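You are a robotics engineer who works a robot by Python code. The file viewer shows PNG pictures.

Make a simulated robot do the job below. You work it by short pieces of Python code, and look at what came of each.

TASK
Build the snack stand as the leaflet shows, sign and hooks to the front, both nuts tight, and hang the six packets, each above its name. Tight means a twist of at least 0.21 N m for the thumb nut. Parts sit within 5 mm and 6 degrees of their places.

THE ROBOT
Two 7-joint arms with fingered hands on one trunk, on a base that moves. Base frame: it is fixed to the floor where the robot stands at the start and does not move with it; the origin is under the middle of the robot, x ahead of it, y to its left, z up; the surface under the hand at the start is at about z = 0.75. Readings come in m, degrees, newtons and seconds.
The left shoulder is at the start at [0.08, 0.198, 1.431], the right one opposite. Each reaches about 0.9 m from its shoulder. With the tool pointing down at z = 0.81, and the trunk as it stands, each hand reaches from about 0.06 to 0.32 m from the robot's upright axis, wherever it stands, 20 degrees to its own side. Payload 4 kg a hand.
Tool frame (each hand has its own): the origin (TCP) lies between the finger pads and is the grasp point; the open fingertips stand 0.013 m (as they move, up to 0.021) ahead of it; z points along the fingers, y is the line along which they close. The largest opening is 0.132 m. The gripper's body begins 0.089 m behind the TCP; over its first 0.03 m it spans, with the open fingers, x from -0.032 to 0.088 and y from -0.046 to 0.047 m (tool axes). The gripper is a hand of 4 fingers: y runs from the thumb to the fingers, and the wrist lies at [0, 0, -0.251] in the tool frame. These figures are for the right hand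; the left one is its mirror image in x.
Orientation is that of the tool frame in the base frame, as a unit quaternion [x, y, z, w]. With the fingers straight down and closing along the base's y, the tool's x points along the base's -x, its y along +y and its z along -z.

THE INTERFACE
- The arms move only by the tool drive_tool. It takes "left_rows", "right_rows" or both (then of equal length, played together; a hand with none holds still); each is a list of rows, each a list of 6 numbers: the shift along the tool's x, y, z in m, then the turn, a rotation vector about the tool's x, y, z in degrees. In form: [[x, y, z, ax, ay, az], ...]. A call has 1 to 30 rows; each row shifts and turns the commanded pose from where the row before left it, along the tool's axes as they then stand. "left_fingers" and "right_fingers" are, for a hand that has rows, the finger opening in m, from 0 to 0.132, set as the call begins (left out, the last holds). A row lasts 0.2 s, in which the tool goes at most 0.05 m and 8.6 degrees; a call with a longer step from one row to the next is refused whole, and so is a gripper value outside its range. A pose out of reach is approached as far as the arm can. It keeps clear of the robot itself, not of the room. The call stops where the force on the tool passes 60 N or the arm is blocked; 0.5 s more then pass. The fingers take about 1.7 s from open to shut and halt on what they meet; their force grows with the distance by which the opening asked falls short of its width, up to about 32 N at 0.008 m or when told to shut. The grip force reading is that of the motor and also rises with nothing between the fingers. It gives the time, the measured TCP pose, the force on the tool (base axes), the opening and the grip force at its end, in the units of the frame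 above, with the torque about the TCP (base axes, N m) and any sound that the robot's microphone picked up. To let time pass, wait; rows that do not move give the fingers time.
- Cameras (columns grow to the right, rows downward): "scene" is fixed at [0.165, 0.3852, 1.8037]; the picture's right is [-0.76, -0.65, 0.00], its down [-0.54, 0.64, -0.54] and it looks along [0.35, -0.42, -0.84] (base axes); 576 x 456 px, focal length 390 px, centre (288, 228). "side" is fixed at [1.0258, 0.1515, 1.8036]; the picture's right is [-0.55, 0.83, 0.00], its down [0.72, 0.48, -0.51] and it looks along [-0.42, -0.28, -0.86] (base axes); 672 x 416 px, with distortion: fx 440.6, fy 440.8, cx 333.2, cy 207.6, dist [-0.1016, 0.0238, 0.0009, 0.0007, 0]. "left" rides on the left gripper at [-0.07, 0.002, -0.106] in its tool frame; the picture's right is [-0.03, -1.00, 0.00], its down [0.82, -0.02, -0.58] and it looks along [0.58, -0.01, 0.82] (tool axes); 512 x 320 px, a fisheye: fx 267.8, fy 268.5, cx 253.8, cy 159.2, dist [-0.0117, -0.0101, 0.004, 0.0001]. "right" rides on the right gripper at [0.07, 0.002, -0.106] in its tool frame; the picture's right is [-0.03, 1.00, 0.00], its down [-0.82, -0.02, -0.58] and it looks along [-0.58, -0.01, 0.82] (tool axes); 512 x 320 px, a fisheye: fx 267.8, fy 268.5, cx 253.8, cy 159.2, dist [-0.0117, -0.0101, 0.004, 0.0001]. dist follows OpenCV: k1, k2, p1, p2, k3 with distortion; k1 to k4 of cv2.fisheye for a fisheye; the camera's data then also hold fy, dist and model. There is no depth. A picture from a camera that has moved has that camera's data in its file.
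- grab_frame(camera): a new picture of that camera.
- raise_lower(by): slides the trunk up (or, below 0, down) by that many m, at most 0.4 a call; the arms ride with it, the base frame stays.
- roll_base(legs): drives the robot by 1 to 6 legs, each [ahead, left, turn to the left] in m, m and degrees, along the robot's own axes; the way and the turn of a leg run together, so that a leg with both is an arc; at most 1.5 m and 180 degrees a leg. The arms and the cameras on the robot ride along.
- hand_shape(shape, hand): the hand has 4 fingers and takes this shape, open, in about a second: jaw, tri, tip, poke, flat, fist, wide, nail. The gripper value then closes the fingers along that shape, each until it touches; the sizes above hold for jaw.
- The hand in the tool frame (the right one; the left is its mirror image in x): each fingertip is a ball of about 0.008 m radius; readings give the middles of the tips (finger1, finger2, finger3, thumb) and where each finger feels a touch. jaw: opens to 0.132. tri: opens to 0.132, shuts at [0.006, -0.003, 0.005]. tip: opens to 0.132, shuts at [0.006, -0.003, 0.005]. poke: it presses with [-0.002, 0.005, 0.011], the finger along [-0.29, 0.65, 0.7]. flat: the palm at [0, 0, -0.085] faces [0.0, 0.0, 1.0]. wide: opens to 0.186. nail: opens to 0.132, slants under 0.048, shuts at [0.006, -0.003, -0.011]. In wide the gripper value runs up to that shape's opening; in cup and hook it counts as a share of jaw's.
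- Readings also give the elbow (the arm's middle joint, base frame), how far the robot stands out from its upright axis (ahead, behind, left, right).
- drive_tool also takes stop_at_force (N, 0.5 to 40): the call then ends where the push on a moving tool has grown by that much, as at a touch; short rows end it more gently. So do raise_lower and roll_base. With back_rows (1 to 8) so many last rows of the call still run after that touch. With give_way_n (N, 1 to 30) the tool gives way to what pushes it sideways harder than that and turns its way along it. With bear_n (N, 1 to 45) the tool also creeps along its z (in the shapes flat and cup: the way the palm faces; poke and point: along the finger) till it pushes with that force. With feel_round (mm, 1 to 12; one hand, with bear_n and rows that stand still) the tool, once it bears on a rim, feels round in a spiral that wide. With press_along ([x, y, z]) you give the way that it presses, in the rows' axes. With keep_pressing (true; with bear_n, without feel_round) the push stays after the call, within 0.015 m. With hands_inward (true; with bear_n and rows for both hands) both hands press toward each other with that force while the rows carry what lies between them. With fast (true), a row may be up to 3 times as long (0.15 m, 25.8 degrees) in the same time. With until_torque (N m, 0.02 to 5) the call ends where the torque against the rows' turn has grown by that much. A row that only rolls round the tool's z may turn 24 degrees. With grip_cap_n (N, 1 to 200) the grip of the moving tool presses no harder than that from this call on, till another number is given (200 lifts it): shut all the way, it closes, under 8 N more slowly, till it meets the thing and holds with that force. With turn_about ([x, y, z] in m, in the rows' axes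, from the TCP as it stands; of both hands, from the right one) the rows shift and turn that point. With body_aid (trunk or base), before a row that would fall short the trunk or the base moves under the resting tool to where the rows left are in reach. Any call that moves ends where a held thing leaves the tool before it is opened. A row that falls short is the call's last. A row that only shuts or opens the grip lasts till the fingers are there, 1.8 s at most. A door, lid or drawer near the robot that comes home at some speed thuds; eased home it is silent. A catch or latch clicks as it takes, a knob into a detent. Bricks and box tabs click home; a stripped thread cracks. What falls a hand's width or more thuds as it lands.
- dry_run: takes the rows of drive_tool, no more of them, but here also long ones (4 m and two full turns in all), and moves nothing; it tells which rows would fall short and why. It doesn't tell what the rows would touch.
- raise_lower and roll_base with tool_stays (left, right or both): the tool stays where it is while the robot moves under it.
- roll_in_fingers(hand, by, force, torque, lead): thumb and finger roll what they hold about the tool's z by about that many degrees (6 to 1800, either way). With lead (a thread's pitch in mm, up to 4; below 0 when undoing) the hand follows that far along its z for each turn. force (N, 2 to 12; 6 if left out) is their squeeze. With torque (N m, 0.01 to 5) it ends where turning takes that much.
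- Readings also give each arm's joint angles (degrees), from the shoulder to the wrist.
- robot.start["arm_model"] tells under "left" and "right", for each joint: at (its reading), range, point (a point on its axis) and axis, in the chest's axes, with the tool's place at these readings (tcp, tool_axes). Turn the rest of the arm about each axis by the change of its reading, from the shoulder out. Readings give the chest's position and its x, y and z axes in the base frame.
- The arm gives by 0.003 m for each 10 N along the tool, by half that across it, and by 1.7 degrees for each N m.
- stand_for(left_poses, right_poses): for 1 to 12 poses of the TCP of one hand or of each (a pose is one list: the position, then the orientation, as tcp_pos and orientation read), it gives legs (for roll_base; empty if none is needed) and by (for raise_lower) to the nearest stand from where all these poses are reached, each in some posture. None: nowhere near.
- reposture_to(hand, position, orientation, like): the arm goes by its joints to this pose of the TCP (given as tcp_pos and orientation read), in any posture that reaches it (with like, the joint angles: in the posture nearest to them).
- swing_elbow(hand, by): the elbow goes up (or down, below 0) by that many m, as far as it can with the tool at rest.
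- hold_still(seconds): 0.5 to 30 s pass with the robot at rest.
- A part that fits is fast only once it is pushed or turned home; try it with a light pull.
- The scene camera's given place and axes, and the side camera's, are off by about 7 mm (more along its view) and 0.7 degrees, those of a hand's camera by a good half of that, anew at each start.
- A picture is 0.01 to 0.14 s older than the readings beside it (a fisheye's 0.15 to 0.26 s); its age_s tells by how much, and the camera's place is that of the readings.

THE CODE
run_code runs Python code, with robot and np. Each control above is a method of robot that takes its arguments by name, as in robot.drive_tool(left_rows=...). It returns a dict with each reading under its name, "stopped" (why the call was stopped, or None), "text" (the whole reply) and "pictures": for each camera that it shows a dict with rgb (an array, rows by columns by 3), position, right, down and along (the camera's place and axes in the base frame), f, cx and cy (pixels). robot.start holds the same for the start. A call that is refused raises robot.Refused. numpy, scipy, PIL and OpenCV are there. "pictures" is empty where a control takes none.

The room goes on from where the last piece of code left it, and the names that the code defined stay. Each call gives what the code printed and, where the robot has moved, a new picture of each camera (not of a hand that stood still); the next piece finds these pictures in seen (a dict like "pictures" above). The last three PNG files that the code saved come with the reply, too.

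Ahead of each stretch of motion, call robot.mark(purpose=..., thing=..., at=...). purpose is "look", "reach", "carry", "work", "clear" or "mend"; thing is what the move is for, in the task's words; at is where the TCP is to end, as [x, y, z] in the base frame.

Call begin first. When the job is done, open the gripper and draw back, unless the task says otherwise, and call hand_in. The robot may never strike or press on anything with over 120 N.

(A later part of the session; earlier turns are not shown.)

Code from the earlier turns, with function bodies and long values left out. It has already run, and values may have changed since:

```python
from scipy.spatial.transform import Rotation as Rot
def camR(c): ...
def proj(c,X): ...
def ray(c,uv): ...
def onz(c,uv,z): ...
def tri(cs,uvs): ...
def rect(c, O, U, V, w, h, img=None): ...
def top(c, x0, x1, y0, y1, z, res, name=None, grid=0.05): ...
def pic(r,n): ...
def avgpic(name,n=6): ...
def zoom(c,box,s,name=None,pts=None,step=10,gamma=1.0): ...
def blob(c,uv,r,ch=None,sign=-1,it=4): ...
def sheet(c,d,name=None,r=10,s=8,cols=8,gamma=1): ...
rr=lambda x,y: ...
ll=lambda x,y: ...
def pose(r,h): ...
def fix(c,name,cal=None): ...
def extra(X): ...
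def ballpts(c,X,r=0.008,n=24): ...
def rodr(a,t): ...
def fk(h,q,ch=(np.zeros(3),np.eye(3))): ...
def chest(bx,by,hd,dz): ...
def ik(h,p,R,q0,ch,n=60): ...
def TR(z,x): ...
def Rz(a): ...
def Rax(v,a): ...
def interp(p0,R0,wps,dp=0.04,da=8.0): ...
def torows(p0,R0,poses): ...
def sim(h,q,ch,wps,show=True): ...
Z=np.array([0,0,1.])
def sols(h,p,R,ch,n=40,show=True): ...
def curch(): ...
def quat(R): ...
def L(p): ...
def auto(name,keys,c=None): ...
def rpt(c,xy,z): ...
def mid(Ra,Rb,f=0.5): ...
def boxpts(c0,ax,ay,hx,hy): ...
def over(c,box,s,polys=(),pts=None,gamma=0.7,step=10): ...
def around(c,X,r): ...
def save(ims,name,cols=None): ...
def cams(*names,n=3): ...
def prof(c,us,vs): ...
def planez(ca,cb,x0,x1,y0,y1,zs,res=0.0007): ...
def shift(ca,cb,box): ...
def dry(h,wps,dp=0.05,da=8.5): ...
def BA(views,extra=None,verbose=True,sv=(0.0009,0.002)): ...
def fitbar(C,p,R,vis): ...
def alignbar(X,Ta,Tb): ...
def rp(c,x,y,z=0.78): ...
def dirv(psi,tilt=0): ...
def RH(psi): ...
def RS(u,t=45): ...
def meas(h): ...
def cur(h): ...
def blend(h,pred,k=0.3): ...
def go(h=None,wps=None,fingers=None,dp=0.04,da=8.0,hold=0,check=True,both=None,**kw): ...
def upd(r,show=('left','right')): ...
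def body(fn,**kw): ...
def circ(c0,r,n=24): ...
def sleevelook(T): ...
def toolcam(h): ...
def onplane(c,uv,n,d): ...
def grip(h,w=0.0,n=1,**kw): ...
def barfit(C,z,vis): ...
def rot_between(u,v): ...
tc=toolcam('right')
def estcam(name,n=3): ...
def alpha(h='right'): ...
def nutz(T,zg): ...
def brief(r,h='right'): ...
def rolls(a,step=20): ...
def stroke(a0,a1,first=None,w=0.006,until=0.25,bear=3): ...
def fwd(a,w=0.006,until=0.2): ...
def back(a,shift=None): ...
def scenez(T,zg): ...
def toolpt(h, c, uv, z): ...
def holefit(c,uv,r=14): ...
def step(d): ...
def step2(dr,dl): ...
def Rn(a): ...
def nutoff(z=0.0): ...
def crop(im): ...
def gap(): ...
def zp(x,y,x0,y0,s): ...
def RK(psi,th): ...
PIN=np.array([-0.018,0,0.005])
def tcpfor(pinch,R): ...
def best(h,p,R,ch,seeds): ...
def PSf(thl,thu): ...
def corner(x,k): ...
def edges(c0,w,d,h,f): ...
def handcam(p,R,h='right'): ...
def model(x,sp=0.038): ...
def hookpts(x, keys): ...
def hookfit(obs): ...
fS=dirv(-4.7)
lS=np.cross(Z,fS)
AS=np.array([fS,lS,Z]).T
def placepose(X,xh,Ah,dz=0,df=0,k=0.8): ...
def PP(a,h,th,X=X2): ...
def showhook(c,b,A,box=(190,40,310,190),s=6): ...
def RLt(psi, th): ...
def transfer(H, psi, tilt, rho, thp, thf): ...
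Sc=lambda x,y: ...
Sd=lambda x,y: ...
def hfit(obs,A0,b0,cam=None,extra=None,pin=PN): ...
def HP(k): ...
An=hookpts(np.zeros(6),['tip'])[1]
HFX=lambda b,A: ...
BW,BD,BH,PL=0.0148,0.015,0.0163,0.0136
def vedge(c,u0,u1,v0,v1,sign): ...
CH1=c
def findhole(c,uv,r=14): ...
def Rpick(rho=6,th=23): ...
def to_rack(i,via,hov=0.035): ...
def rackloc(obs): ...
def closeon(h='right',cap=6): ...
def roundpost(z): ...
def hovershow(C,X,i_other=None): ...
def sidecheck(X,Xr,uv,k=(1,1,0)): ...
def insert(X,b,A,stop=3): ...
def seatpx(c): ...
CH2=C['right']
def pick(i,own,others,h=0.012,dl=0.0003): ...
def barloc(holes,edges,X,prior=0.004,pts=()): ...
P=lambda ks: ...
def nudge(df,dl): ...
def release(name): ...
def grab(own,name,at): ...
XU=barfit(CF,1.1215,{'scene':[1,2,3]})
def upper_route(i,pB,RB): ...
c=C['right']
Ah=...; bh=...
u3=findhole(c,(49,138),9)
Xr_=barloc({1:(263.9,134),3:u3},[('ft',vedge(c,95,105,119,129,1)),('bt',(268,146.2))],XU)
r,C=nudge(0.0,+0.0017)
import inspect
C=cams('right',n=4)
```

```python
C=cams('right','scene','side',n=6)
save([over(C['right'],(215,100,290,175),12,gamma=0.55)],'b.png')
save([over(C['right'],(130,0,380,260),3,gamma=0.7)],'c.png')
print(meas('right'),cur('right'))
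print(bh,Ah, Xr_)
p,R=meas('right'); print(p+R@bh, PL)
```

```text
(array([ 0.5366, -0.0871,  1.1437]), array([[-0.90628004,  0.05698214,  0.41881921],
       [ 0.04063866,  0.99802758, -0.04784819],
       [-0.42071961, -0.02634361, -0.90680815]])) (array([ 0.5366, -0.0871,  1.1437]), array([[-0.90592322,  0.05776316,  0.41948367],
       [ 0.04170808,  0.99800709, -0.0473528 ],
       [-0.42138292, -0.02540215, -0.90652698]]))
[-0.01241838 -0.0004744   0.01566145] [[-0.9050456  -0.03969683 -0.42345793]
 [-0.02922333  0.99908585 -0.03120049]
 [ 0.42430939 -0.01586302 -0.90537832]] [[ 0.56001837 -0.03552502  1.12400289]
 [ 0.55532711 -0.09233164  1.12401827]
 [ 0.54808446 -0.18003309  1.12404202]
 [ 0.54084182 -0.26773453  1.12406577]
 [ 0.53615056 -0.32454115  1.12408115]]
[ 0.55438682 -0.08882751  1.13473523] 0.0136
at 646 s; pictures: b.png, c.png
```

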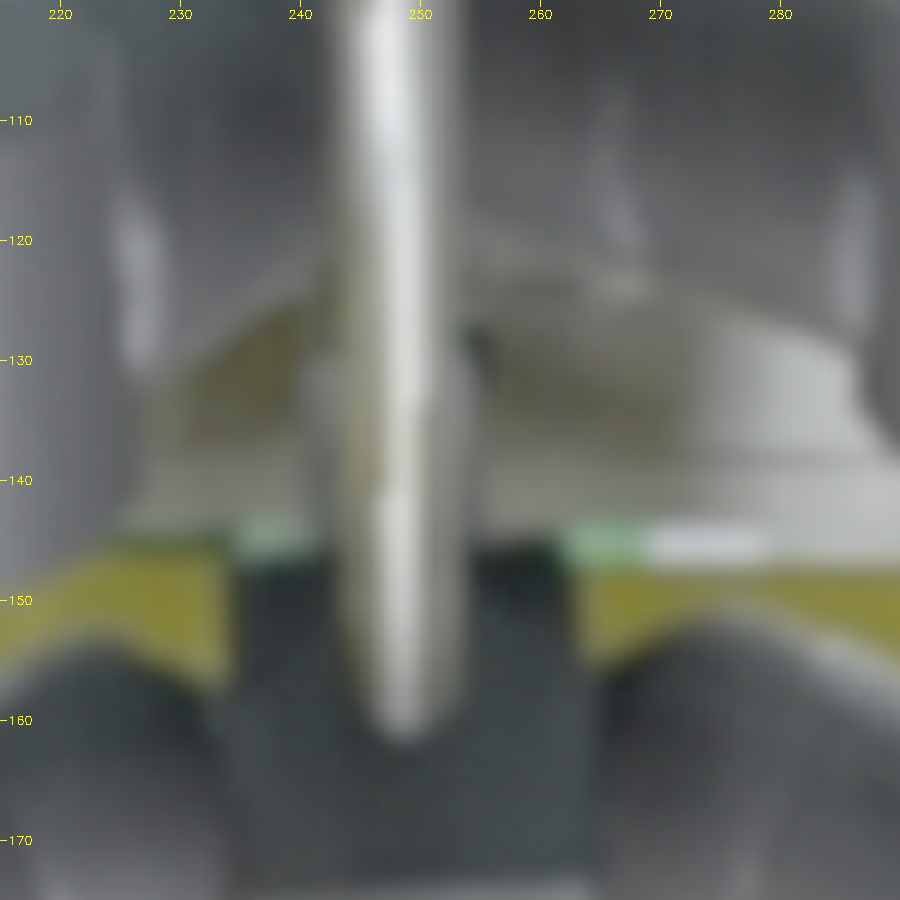

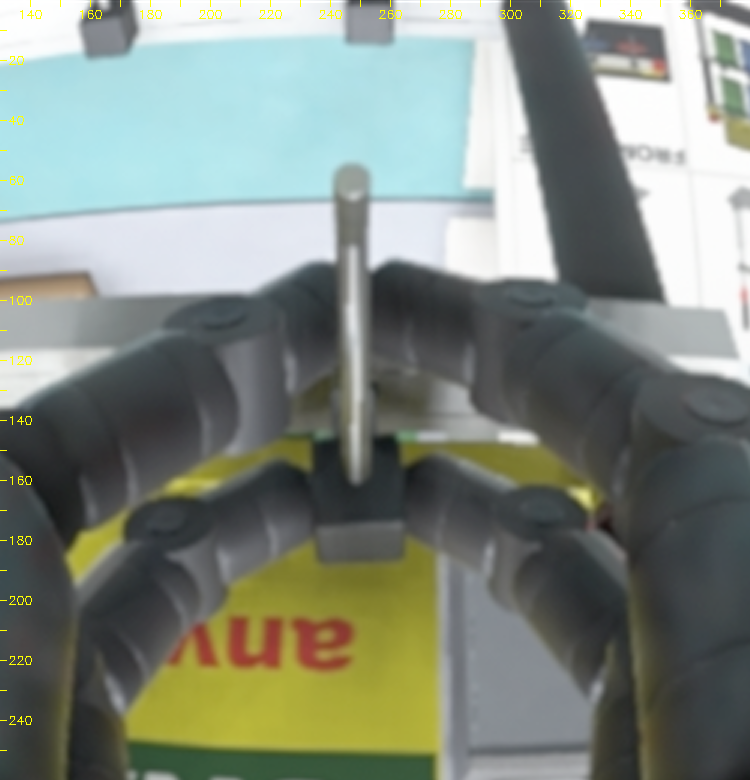

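```python
c=C['right']
save([over(c,(40,85,160,160),10,gamma=0.7)],'b.png')
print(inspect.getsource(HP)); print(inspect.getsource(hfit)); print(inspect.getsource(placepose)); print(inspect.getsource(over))
print(HFX, PIN, An)
```

```text
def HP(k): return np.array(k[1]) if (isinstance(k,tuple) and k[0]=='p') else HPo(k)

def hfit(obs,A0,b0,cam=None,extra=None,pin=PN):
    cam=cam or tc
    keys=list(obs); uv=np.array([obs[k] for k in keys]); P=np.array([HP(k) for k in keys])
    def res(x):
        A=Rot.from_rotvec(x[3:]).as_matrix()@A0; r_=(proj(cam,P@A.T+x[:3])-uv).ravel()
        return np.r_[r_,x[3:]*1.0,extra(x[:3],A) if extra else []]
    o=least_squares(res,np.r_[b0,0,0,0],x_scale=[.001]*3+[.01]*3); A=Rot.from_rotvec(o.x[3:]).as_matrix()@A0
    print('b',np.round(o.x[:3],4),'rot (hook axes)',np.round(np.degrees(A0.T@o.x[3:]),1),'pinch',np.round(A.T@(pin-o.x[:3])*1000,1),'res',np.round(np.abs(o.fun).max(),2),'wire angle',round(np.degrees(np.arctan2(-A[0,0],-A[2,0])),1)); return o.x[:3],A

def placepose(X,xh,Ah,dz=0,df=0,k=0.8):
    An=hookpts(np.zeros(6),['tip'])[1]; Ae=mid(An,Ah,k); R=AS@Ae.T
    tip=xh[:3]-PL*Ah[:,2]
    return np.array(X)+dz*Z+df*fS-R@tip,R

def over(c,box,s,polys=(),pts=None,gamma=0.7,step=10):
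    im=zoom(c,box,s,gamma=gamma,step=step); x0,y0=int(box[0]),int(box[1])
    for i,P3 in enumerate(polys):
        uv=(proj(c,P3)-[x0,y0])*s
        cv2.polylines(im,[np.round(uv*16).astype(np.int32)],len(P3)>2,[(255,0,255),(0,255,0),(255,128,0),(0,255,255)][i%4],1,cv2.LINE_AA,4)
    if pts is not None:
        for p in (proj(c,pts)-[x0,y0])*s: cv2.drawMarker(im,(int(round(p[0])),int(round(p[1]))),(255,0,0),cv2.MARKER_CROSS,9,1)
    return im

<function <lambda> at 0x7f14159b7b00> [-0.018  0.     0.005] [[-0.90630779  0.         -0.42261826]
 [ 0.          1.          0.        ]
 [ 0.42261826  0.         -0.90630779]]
at 646 s; pictures: b.png
```

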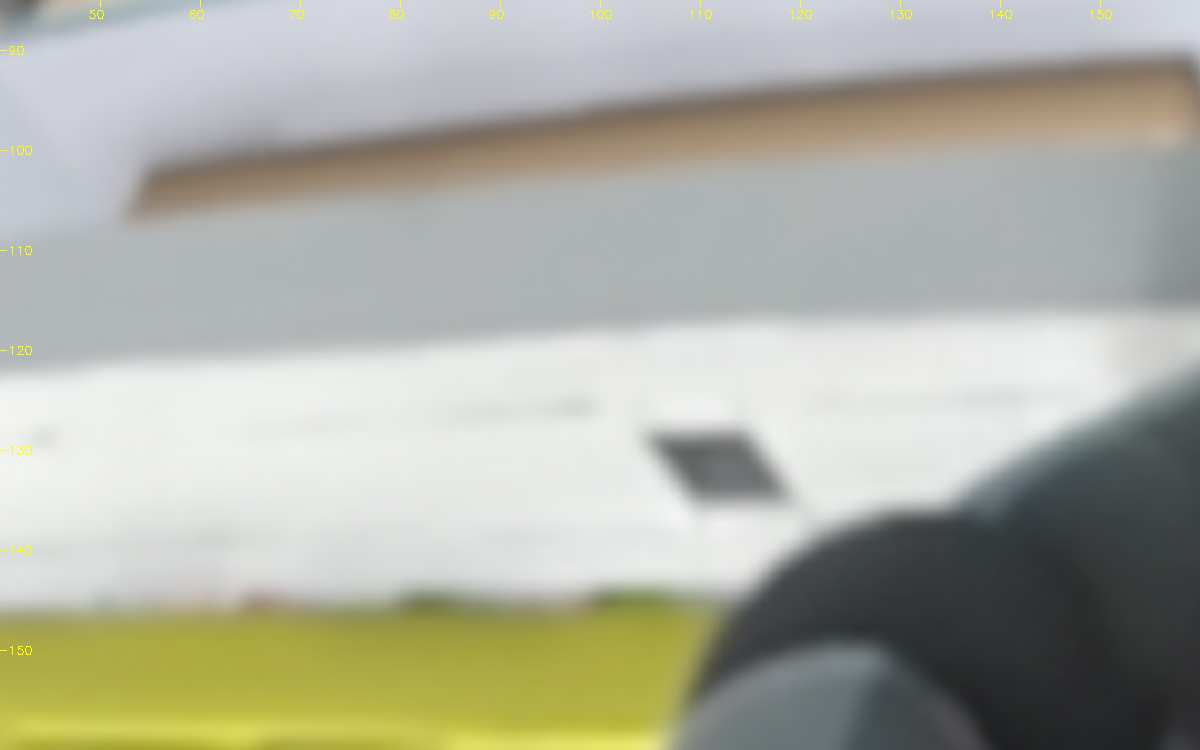

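```python
hc=handcam(*cur('right'))
Q=np.array([onz(hc,uv,1.124) if False else None for uv in [(0,0)]])
Xn=barloc({2:(111.9,131.6)},[('ft',(60,120.7)),('ft',(140,116.3)),('bt',(60,146)),('bt',(100,145.5)),('bt',(275,146.3)),('fb',(60,104.8+0.5)),('fb',(140,100))],XU)
z=Xn[1][2]
try:
    Q=np.array([onz(hc,uv,z) for uv in [(104.3,128.2),(114.8,128),(119.3,135),(109.3,135)]]).reshape(-1,3)
    print(np.round((Q-Xn[2])@AS*1000,1))
except Exception as e: print(e)
sq=lambda X,s:np.array([X+a*s*fS+b*s*lS for a,b in[(-1,-1),(-1,1),(1,1),(1,-1)]])
print(proj(hc,sq(Xn[1],0.004)))
c2=dict(hc); c2['rgb']=c['rgb']
save([over(c2,(215,100,290,175),12,polys=[sq(Xn[1],0.004)],gamma=0.55)],'b.png')
print(Xn[1])
```

```text
shift mm [-7.7  9.1  7.2] sd [1.1 1.  0.9] rot [-0.13  0.11  0.2 ] res [-0.1  0.8  0.1 -0.  -1.3 -1.1 -0.5  2.1 -0.7]
[[-4.6 -3.1  0.1]
 [-4.4  4.4  0.1]
 [ 2.8  4.2  0.1]
 [ 2.6 -3.1  0.1]]
[[252.28208152 127.08833943]
 [267.56363979 127.27989173]
 [266.93820395 135.93001307]
 [252.34905239 135.75173878]]
[ 0.5466924  -0.08292328  1.12924274]
at 646 s; pictures: b.png
```

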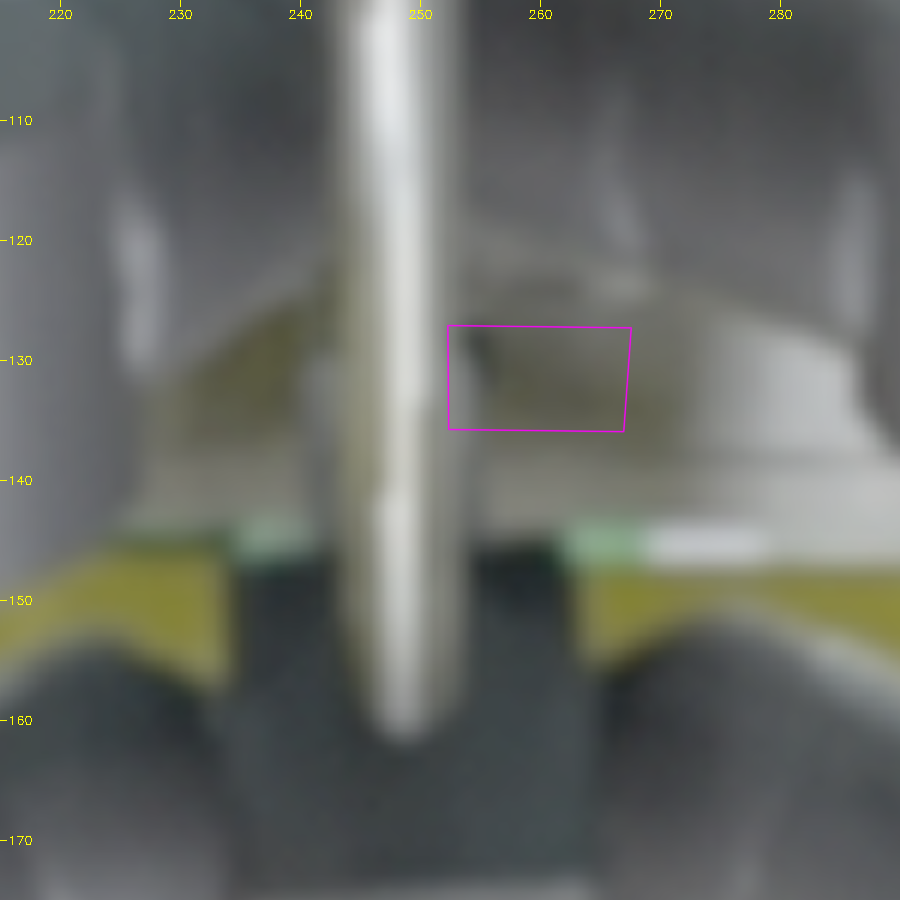

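```python
import os
print(sorted(os.listdir('pics'))[-12:], len(os.listdir('pics')))
save([over(CH2,(200,90,300,190),8,gamma=0.55),over(CH1,(200,90,300,190),8,gamma=0.55)],'b.png')
```

```text
['993_right.json', '993_right.png', '994_right.json', '994_right.png', '995_right.json', '995_right.png', '996_scene.json', '996_scene.png', '997_scene.json', '997_scene.png', '998_scene.json', '998_scene.png'] 3348
at 646 s; pictures: b.png
```

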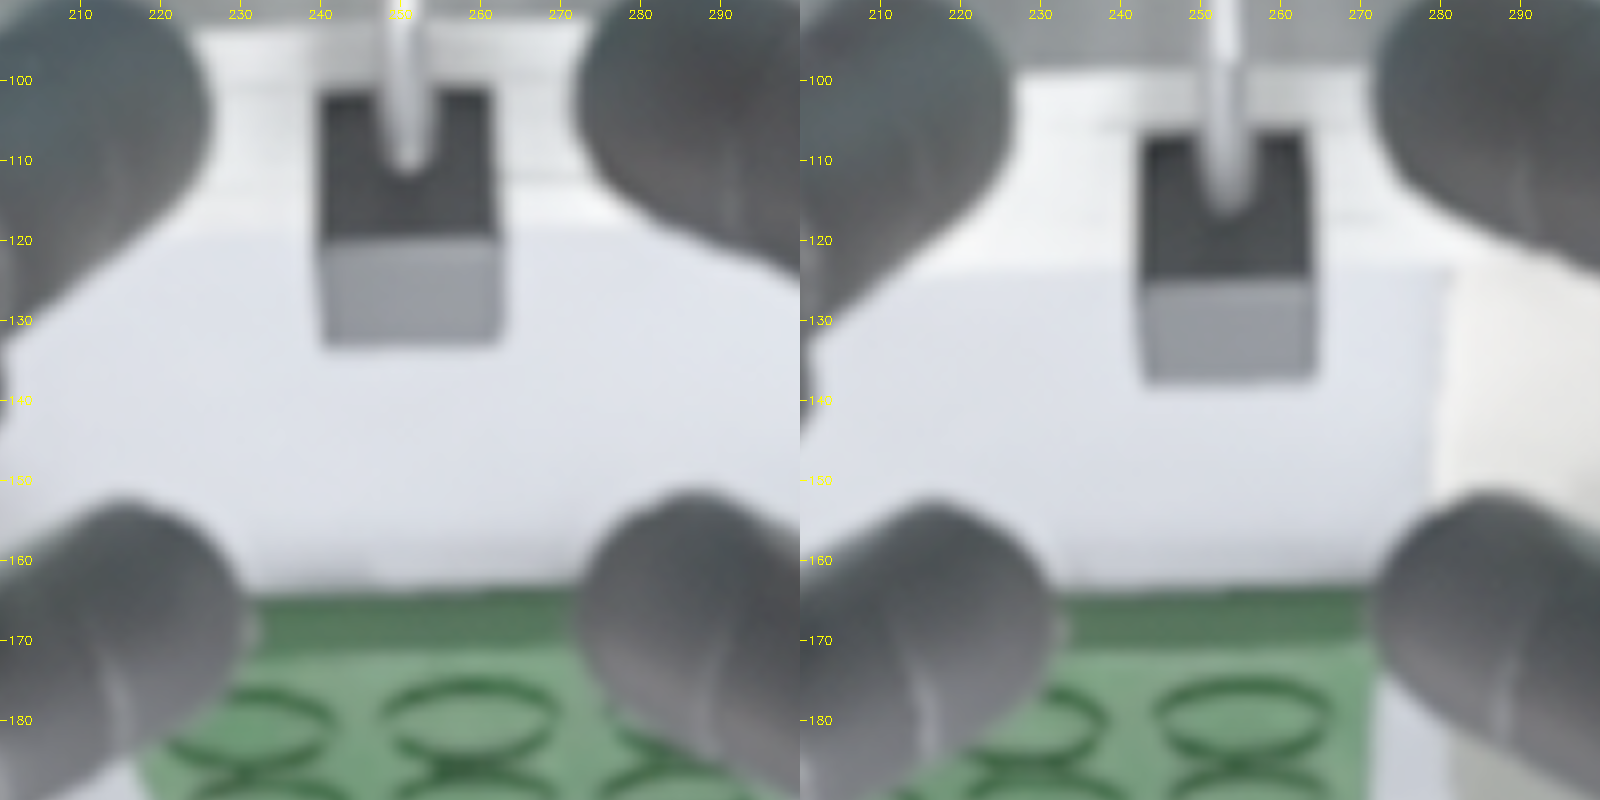

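```python
import json,glob
fs=sorted(glob.glob('pics/*_right.json'),key=lambda s:int(s.split('/')[1].split('_')[0]))
print(open(fs[-1]).read()[:600])
groups=[]
for f in fs[-70:]:
    j=json.load(open(f)); pos=np.array(j['position'])
    if groups and np.linalg.norm(groups[-1][0]-pos)<1e-4: groups[-1][1].append(f)
    else: groups.append([pos,[f]])
for g in groups: print(np.round(g[0],4),len(g[1]),g[1][0])
from PIL import Image
def ld(g):
    d=dict(tc); d['rgb']=np.mean([np.array(Image.open(f[:-5]+'.png').convert('RGB'),float) for f in g[1]],0).astype(np.uint8); return d
save([over(ld(g),(222,100,278,190),8,gamma=0.55) for g in groups[-4:]],'b.png')
```

```text
{"position": [0.4293, -0.0799, 1.2116], "right": [0.0818, 0.9965, -0.0179], "down": [0.4955, -0.0251, 0.8683], "along": [0.8647, -0.08, -0.4958], "f": 267.8, "cx": 253.8, "cy": 159.2, "fy": 268.5, "dist": [-0.0117, -0.0101, 0.004, 0.0001], "model": "fisheye", "age_s": 0.219}
[ 0.6164 -0.595   0.8822] 4 pics/1525_right.json
[ 0.6248 -0.5951  0.8533] 5 pics/1531_right.json
[ 0.6253 -0.5952  0.891 ] 5 pics/1539_right.json
[ 0.3995 -0.2661  1.0619] 6 pics/1546_right.json
[ 0.4165 -0.2554  1.0517] 4 pics/1559_right.json
[ 0.4131 -0.2563  1.0374] 4 pics/1565_right.json
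[ 0.3928 -0.2556  1.0841] 3 pics/1571_right.json
[ 0.6125 -0.633   0.8851] 5 pics/1579_right.json
[ 0.6256 -0.634   0.8552] 5 pics/1586_right.json
[ 0.6256 -0.6329  0.8902] 5 pics/1594_right.json
[ 0.4137 -0.0857  1.2192] 6 pics/1610_right.json
[ 0.429  -0.0809  1.2148] 4 pics/1627_right.json
[ 0.4293 -0.0799  1.2116] 14 pics/1633_right.json
at 646 s; pictures: b.png
```

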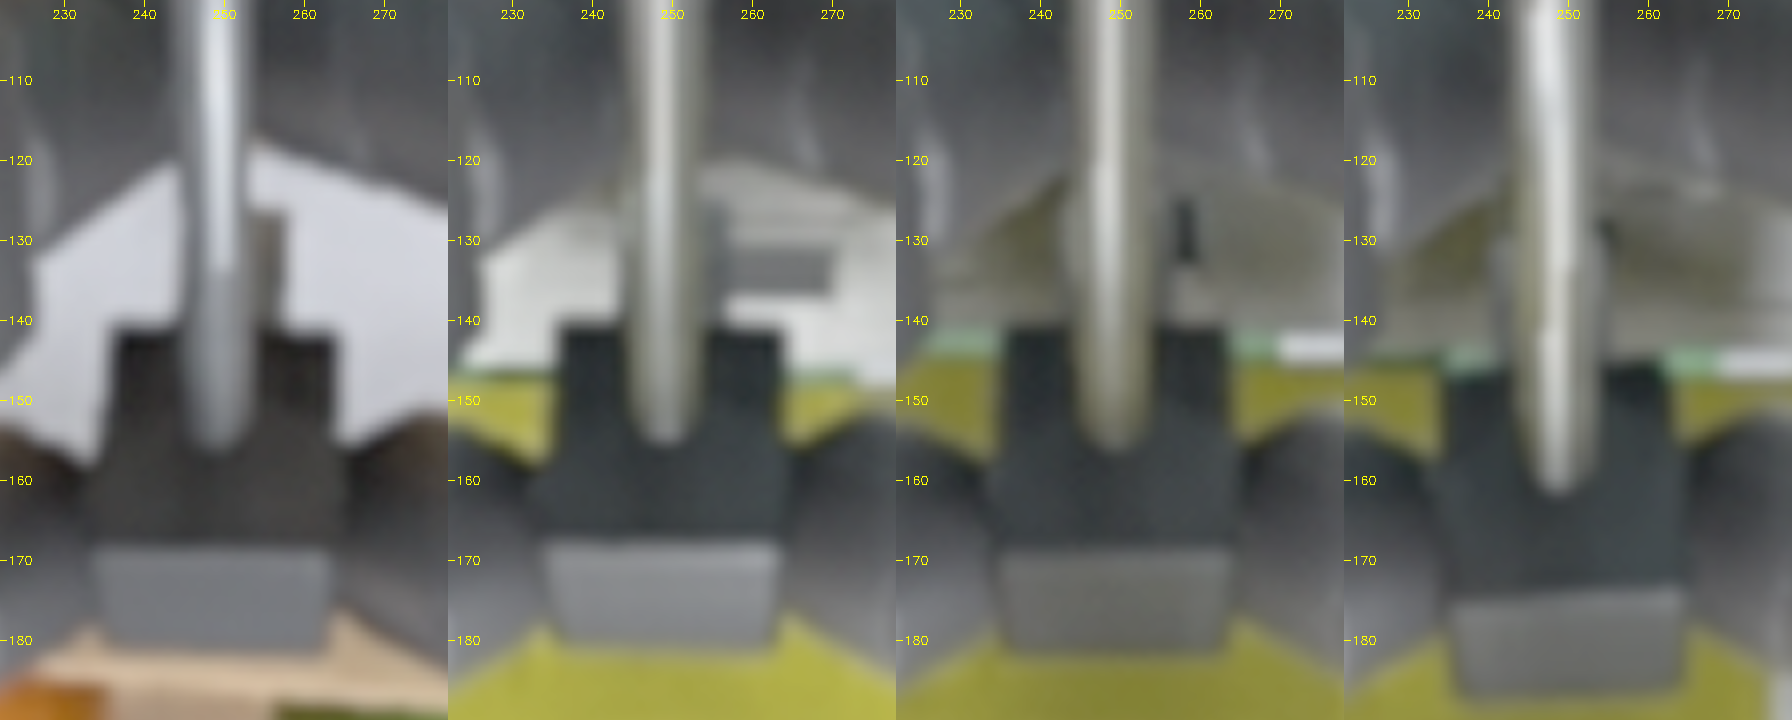

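```python
obs={(-1,-1,0):(233.8,146.5),(-1,1,0):(262.3,144.9),(-1,-1,1):(235,175.2),(-1,1,1):(264.7,173.3),(1,-1,1):(235.7,187.5),(1,1,1):(263.8,186.3),'tip':(247,60.5)}
b4,A4=hfit(obs,An,bh,pin=PIN,extra=HFX)
print('old',bh,np.degrees(Rot.from_matrix(An.T@Ah).as_rotvec()))
def pegc(b,A,s=0.0035): return np.array([b+A@np.array([a*s,c_*s,-PL]) for a,c_ in[(-1,-1),(-1,1),(1,1),(1,-1)]])
print('peg now',np.round(proj(tc,pegc(b4,A4)),1).tolist()); print('peg old',np.round(proj(tc,pegc(bh,Ah)),1).tolist())
p,R=cur('right'); hc=handcam(p,R)
pb=p+R@(b4-PL*A4[:,2]); print('peg bottom',pb)
Q=onz(hc,np.array([(256.3,127.2),(256.3,135.5),(255.3,130.4)]),pb[2]); print(np.round((Q-pb)@AS*1000,1))
print('hook axes vs stand',np.round(np.degrees(Rot.from_matrix(AS.T@R@A4).as_rotvec()),1))
print(np.round((onz(hc,np.array([(104.3,128.2),(114.8,128),(119.3,135),(109.3,135)]),pb[2])-pb)@AS*1000,1))
```

```text
b [-0.013  -0.0014  0.0117] rot (hook axes) [-2.7  0.3 -1.6] pinch [1.6 1.  8.3] res 0.54 wire angle 115.3
old [-0.01241838 -0.0004744   0.01566145] [ 1.78685214  0.09227181 -1.67632337]
peg now [[240.7, 129.3], [253.3, 128.7], [253.2, 135.7], [241.1, 136.3]]
peg old [[244.4, 124.5], [256.7, 124.7], [256.5, 131.8], [244.6, 131.6]]
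peg bottom [ 0.55309456 -0.09053066  1.12502502]
[[-5.2  5.2  0. ]
 [ 2.8  5.2  0. ]
 [-2.2  4.6  0. ]]
hook axes vs stand [-4.1  0.3 -0.3]
[[ -6.2 -88.6   0. ]
 [ -6.  -80.7   0. ]
 [  1.6 -80.9   0. ]
 [  1.3 -88.5   0. ]]
at 646 s; pictures: none, as the robot has not moved
```

```python
robot.mark(purpose='work',thing='hook 4',at=[0.535,-0.088,1.131])
p,R=cur('right'); tip=b4-PL*A4[:,2]; pb=p+R@tip
R2=Rot.from_rotvec(np.radians(3.5)*fS).as_matrix()@R
pb2=pb-0.0018*fS+0.0011*lS
p2=pb2-R2@tip
r=go('right',[(p2+0.0012*Z,R2,0.003),(p2-0.003*Z,R2,0.0015),(p2-0.013*Z,R2,0.0025)],stop_at_force=2)
print('sank',(p[2]-r['right_tcp_pos'][2])*1000)
C=cams('right',n=4); save([over(C['right'],(215,100,290,195),9,gamma=0.55)],'b.png')
```

```text
t=647.8 stopped=stopped in row 6 (right hand): the force on the tool changed by as much as was asked; the  base [0.0039, -0.4566, 20.3] chest z 1.4204
  right [0.5351, -0.0884, 1.1439] F [0.9, 0.4, 1.5] T [0.04, 0.0, -0.02] w 0.0033 g 5.9 q [-41.6, 43.6, 43.0, 18.8, 15.3, -113.0, 9.4]
  * right_touch [None, [-0.0183, 0.0067, 0.0051], [-0.0183, -0.0093, 0.0056], None]
  miss mm [ 0.3 -1.4 13.1] deg [-0.22  0.01 -0.16]
sank -0.19999999999997797
at 648 s; pictures: scene, right, side, b.png
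```

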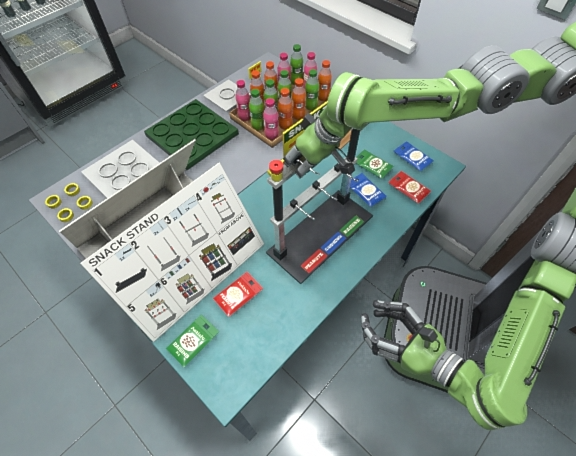

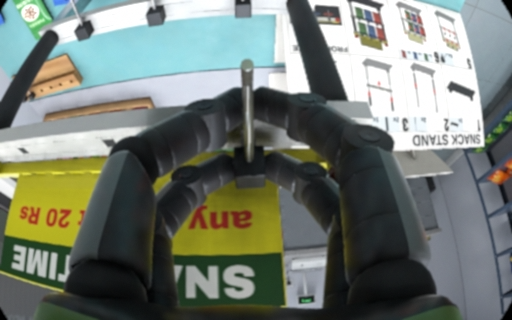

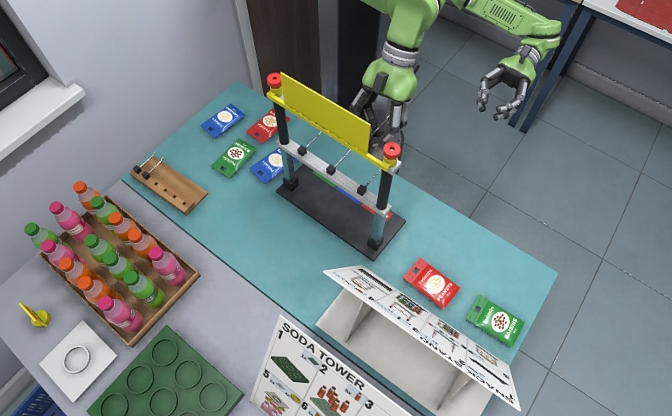

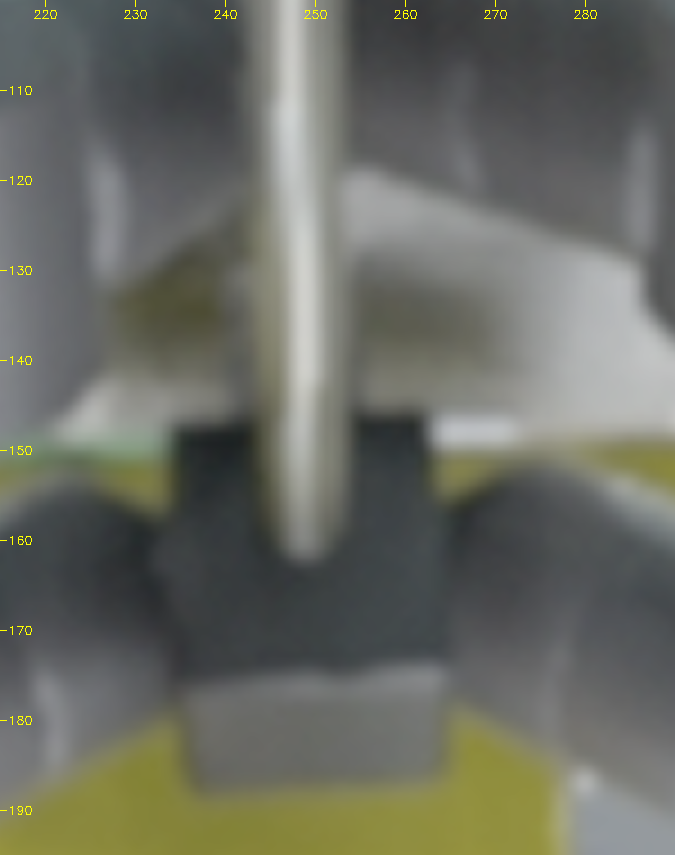

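```python
c=C['right']
save([over(c,(80,110,140,165),14,gamma=0.9),over(c,(228,118,268,152),22,gamma=0.5,step=5)],'b.png')
g=c['rgb'].astype(float).mean(2)
np.set_printoptions(linewidth=220)
print(np.arange(236,260)); print(np.round(g[125:146,236:260]).astype(int))
```

```text
[236 237 238 239 240 241 242 243 244 245 246 247 248 249 250 251 252 253 254 255 256 257 258 259]
[[ 52  53  50  44  39  37  42  53  67  85 107 134 159 159 131  97  84  93 105 111 109 107 105 105]
 [ 48  44  41  39  35  35  41  54  68  84 103 132 161 164 135  98  83  89 101 104 102  98  96  96]
 [ 38  35  35  36  36  36  40  53  66  82 101 129 162 168 136  98  82  85  91  91  88  86  84  84]
 [ 30  30  32  34  36  36  40  51  66  80  98 128 163 169 138 100  81  82  82  75  71  71  72  74]
 [ 25  27  29  32  35  39  46  55  68  79  95 125 162 170 140 101  82  77  72  62  58  61  63  64]
 [ 28  29  30  32  39  47  55  63  70  79  92 123 161 172 142 103  82  72  64  54  52  54  56  57]
 [ 29  30  31  34  42  50  59  65  72  79  90 121 160 172 143 104  81  69  58  48  47  48  48  49]
 [ 29  30  30  34  41  48  54  63  72  78  88 118 159 171 144 104  80  67  55  45  42  41  43  44]
 [ 28  27  28  32  39  43  49  59  70  77  86 117 159 171 145 104  81  67  53  43  39  38  39  39]
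 [ 25  25  25  30  36  40  45  56  67  76  85 115 158 172 144 104  81  68  53  43  37  36  37  38]
 [ 25  24  25  28  33  36  43  53  65  74  83 114 157 171 144 104  80  67  53  42  37  36  37  37]
 [ 27  27  28  30  32  36  43  52  64  72  82 112 156 172 145 104  80  67  53  41  37  36  36  37]
 [ 30  30  31  33  35  39  44  52  62  71  80 112 156 171 145 106  80  66  53  41  39  39  38  38]
 [ 34  35  36  37  38  40  43  48  60  69  78 111 157 173 145 105  79  65  52  43  43  43  43  42]
 [ 40  40  40  40  39  40  42  46  58  67  77 111 156 172 146 106  79  64  50  44  45  48  48  47]
 [ 45  46  44  43  40  38  39  45  56  65  74 110 155 171 145 104  79  63  49  45  48  52  53  52]
 [ 51  50  47  46  42  39  39  44  54  62  72 108 154 171 144 104  78  62  50  48  52  57  58  57]
 [ 58  56  53  51  46  42  41  44  52  59  69 106 152 166 138  99  76  62  50  50  57  62  63  62]
 [ 68  65  62  59  52  45  41  43  49  56  66 103 146 155 124  89  72  61  49  50  59  64  65  64]
 [ 74  71  68  64  56  46  41  41  45  51  64 100 142 147 113  81  70  59  47  47  57  62  63  62]
 [ 73  68  65  61  53  44  36  36  40  47  62  99 138 142 108  77  68  56  41  37  45  49  50  49]]
at 648 s; pictures: b.png
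```

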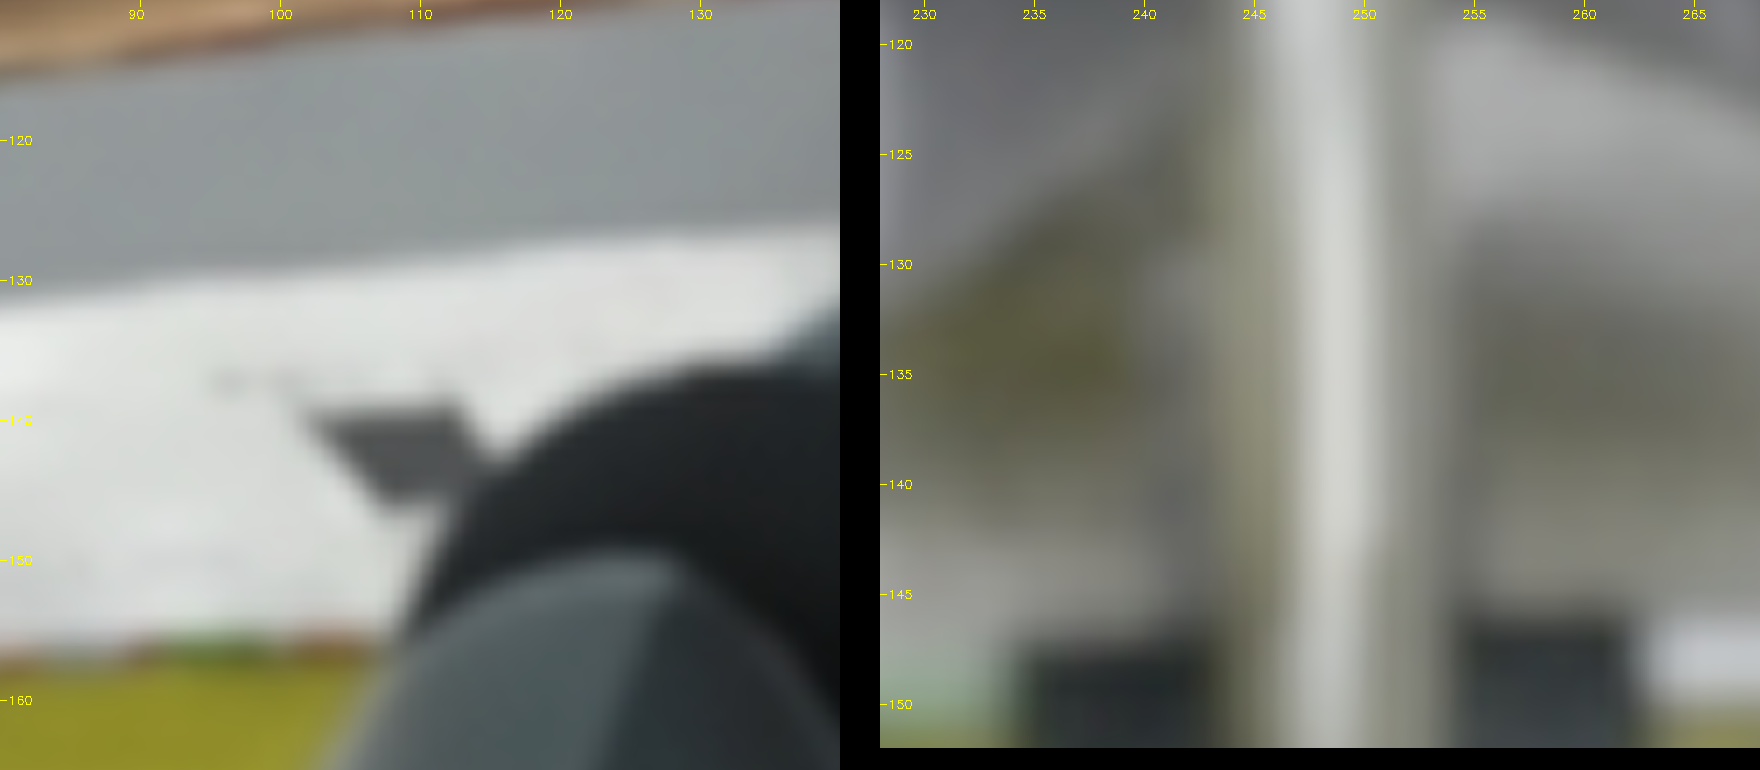

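```python
p,R=cur('right'); hc=handcam(p,R)
b4n=b4+A4@np.array([0,0,0.0004]); pb=p+R@(b4n-PL*A4[:,2])
print(np.round((onz(hc,np.array([(102,139.6),(112.7,139),(107.3,146.5)]),pb[2])-pb)@AS*1000,1))
print('prev', [(-6.2,-88.6),(-6,-80.7),(1.3,-88.5)])
def edgev(c,u0,u1,v0,v1):
    g=c['rgb'].astype(float)[v0:v1,u0:u1].mean(1); return np.round(g).astype(int).tolist()
print(edgev(c,264,270,141,154)); cp=ld(groups[-1]); print(edgev(cp,269,275,138,151))
print(edgev(c,226,232,141,154)); print(edgev(cp,234,239,138,151))
# green/white feature behind the bar is far; sign left edge and post give lateral reference
save([over(cp,(255,130,335,215),8,gamma=0.7),over(c,(255,130,335,215),8,gamma=0.7)],'b.png')
```

```text
[[ -2.3 -90.6   0. ]
 [ -2.  -82.7   0. ]
 [  5.8 -90.7   0. ]]
prev [(-6.2, -88.6), (-6, -80.7), (1.3, -88.5)]
[[66, 67, 56], [73, 74, 64], [77, 78, 70], [79, 80, 73], [82, 84, 79], [100, 103, 102], [130, 134, 137], [142, 146, 149], [125, 128, 124], [90, 91, 75], [70, 70, 41], [68, 68, 32], [61, 61, 30]]
[[57, 58, 50], [63, 63, 55], [70, 69, 61], [71, 72, 64], [72, 74, 66], [85, 88, 83], [113, 120, 117], [136, 145, 143], [133, 141, 135], [103, 108, 90], [78, 79, 45], [73, 72, 27], [73, 72, 26]]
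[[61, 62, 53], [74, 74, 66], [89, 89, 82], [99, 99, 93], [104, 104, 99], [107, 109, 103], [107, 113, 104], [101, 114, 100], [90, 110, 88], [77, 97, 69], [64, 78, 44], [59, 66, 28], [61, 63, 25]]
[[55, 55, 45], [59, 59, 50], [63, 62, 54], [65, 66, 57], [66, 69, 59], [66, 74, 61], [63, 78, 62], [56, 74, 58], [43, 58, 44], [27, 37, 27], [18, 24, 17], [17, 20, 15], [18, 20, 15]]
at 648 s; pictures: b.png
```

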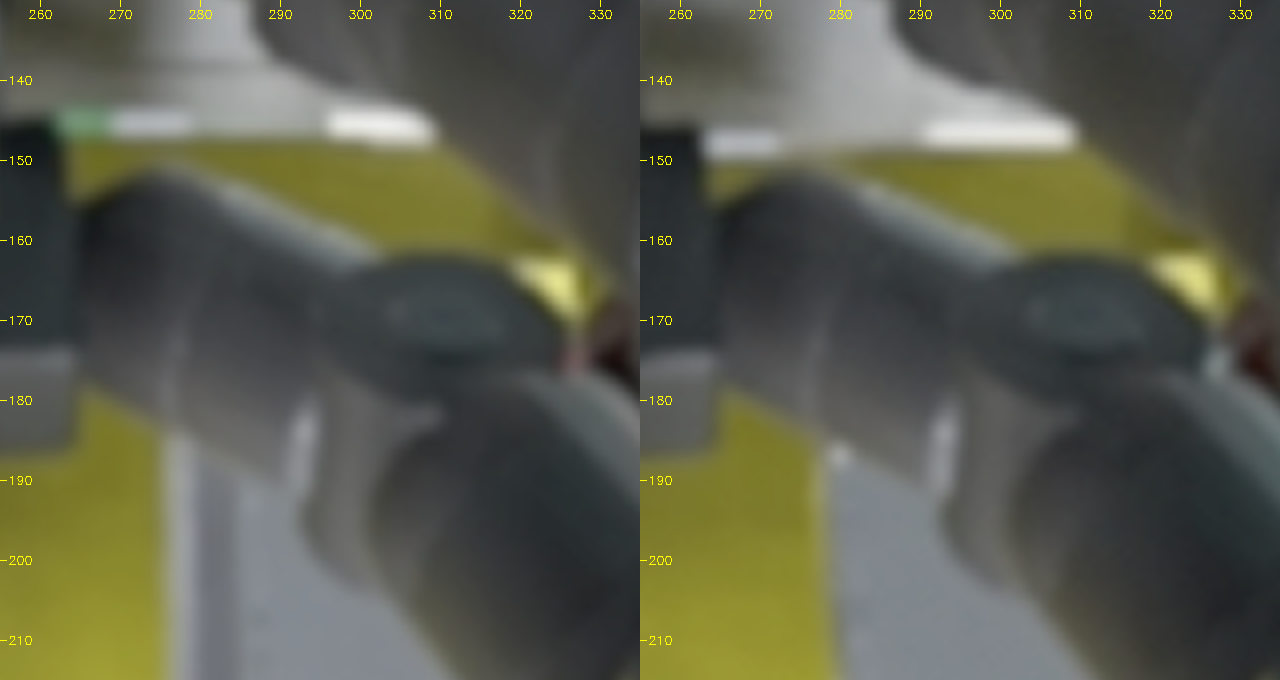

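```python
p,R=cur('right'); z0=meas('right')[0][2]
r=go('right',[(p+0.0013*fS,R,0.00045)],hold=8,bear_n=2,press_along=[float(v) for v in R.T@-Z])
print('sank',(z0-r['right_tcp_pos'][2])*1000)
C=cams('right',n=4); save([over(C['right'],(215,100,290,195),9,gamma=0.55)],'b.png')
```

```text
t=650.2 stopped=None base [0.0039, -0.4566, 20.3] chest z 1.4207
  right [0.5364, -0.0889, 1.1432] F [-0.06, -0.55, 2.11] T [-0.03, -0.04, 0.0] w 0.0033 g 6.0 q [-41.5, 44.1, 42.5, 18.7, 15.1, -112.7, 9.3]
  * right_touch [None, [-0.018, 0.007, 0.0046], [-0.018, -0.0082, 0.0056], None]
  miss mm [ 0.  -0.4 -0.7] deg [-0.11  0.01 -0.08]
sank 0.6999999999999229
at 650 s; pictures: scene, side, b.png
```

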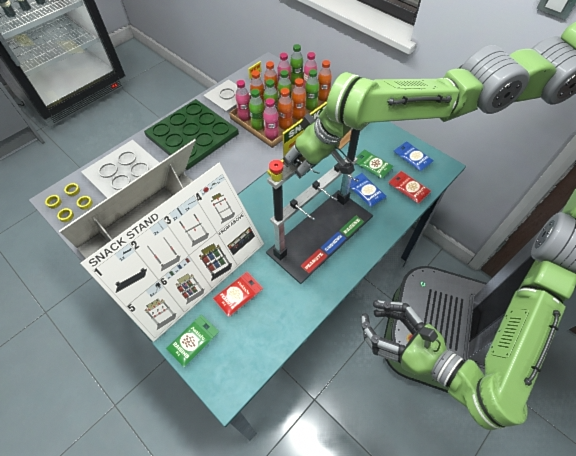

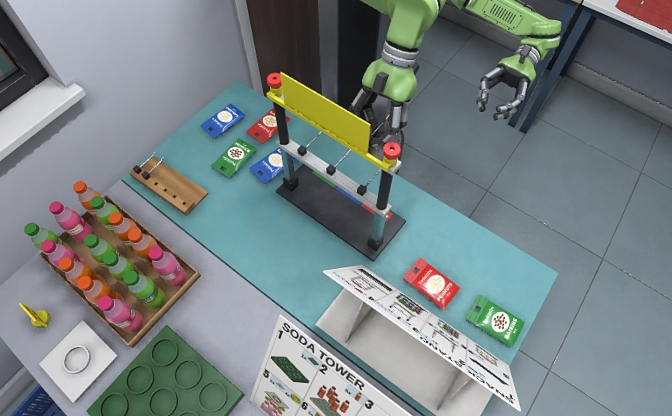

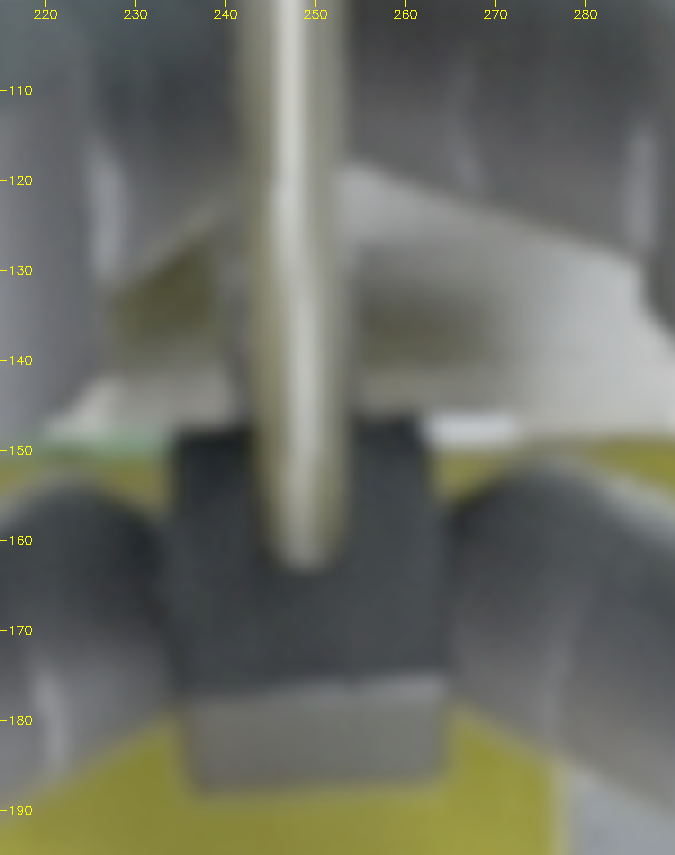

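```python
c=C['right']
save([over(c,(225,120,275,195),12,gamma=0.5,step=5),over(c,(228,40,268,95),14,gamma=0.8,step=5),over(c,(90,120,130,165),14,gamma=0.9,step=5)],'b.png')
```

```text
at 650 s; pictures: b.png
```

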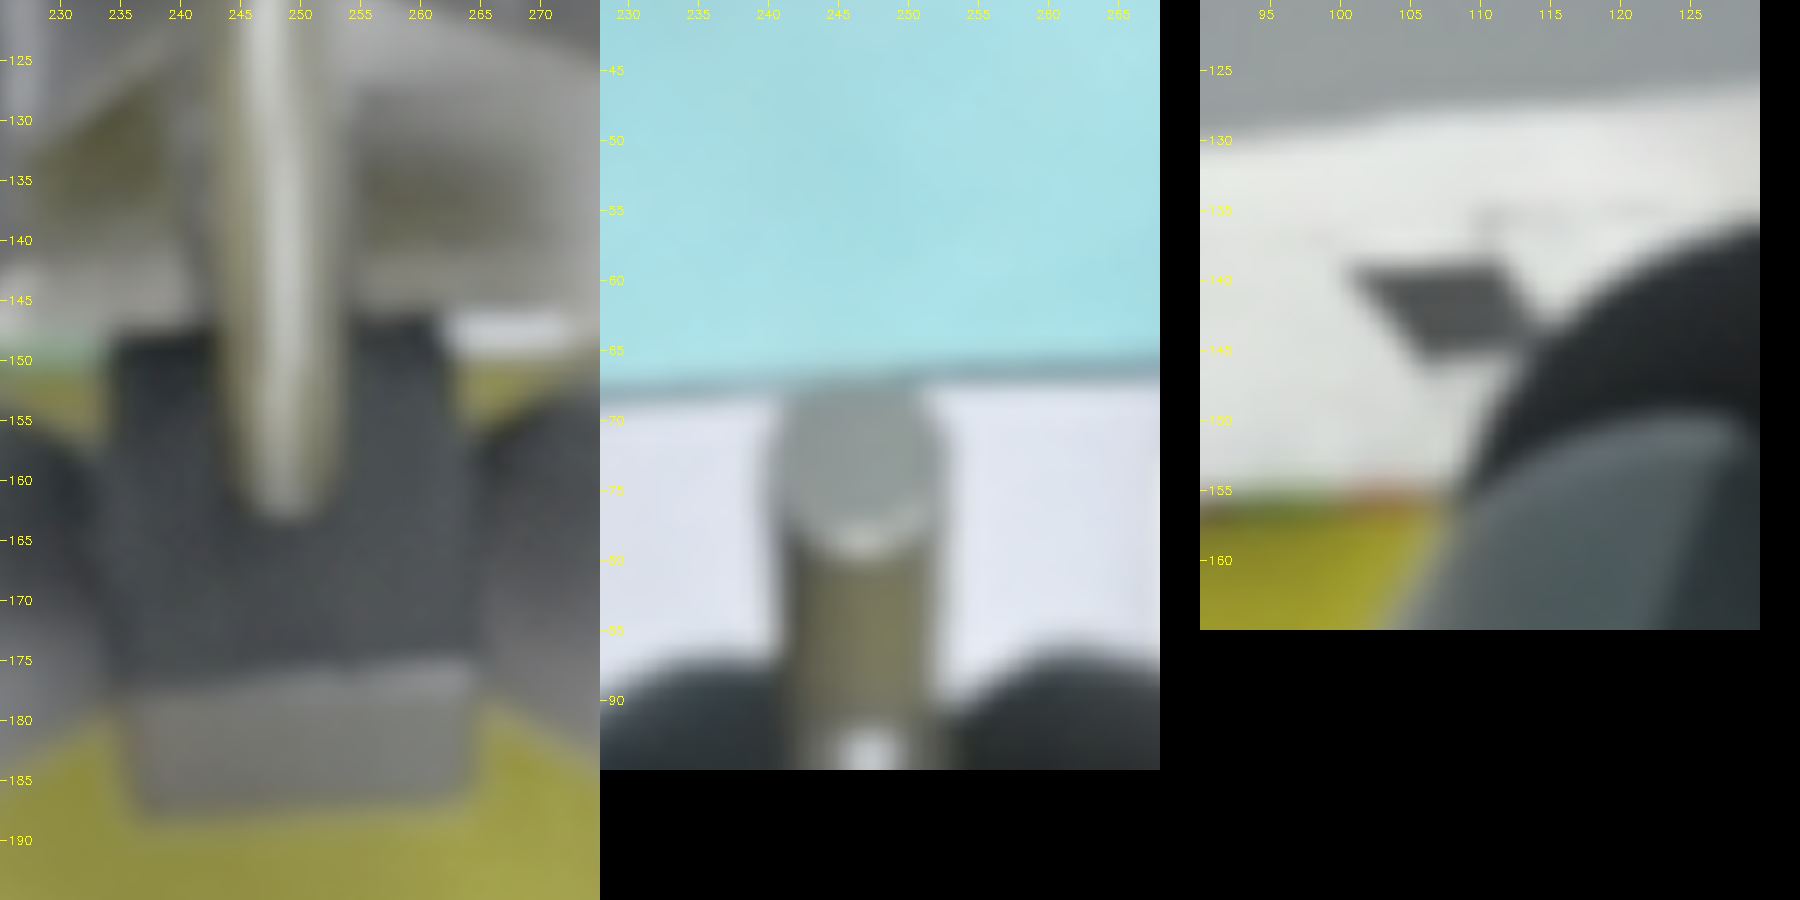

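```python
obs={(-1,-1,0):(234.0,147.3),(-1,1,0):(262.2,145.8),(-1,-1,1):(234.8,177.3),(-1,1,1):(264.7,175.0),(1,-1,1):(236,188.8),(1,1,1):(264,186.8),'tip':(246.3,73.3)}
b5,A5=hfit(obs,An,b4,pin=PIN,extra=HFX)
p,R=cur('right'); hc=handcam(p,R); pb=p+R@(b5-PL*A5[:,2]); print('peg bottom',pb)
print('peg now',np.round(proj(tc,pegc(b5,A5)),1).tolist())
print('hook axes vs stand',np.round(np.degrees(Rot.from_matrix(AS.T@R@A5).as_rotvec()),1))
low=min((p+R@q)[2] for q in pegc(b5,A5)); print(low)
print(np.round((onz(hc,np.array([(100.5,139.2),(111.5,138.6),(106.2,146.2)]),low)-pb)@AS*1000,1))
print(np.round((onz(hc,np.array([(267,146.1),(228,148)]),low)-pb)@AS*1000,1))
hp_=handcam(np.array([0.5366,-0.0871,1.1437]),Rot.from_rotvec(-np.radians(3.5)*fS).as_matrix()@R); pbp=np.array([0.55309456,-0.09053066,1.12502502])
print('prev back edge',np.round((onz(hp_,np.array([(272,143.7),(237,143.3)]),pbp[2])-pbp)@AS*1000,1))
```

```text
b [-0.013  -0.0014  0.0113] rot (hook axes) [-2.8  3.9 -1.4] pinch [1.3 1.  8. ] res 1.07 wire angle 118.9
peg bottom [ 0.55193701 -0.09124943  1.12482348]
peg now [[240.5, 129.1], [253.2, 128.4], [253.2, 134.9], [241.0, 135.6]]
hook axes vs stand [-1.   3.9 -0. ]
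1.1245225376422237
[[ -1.3 -91.8  -0.3]
 [ -1.  -83.6  -0.3]
 [  6.9 -91.7  -0.3]]
[[ 16.1  12.   -0.3]
 [ 16.5 -12.1  -0.3]]
prev back edge [[11.3 14.6  0. ]
 [11.3 -6.4  0. ]]
at 650 s; pictures: none, as the robot has not moved
```

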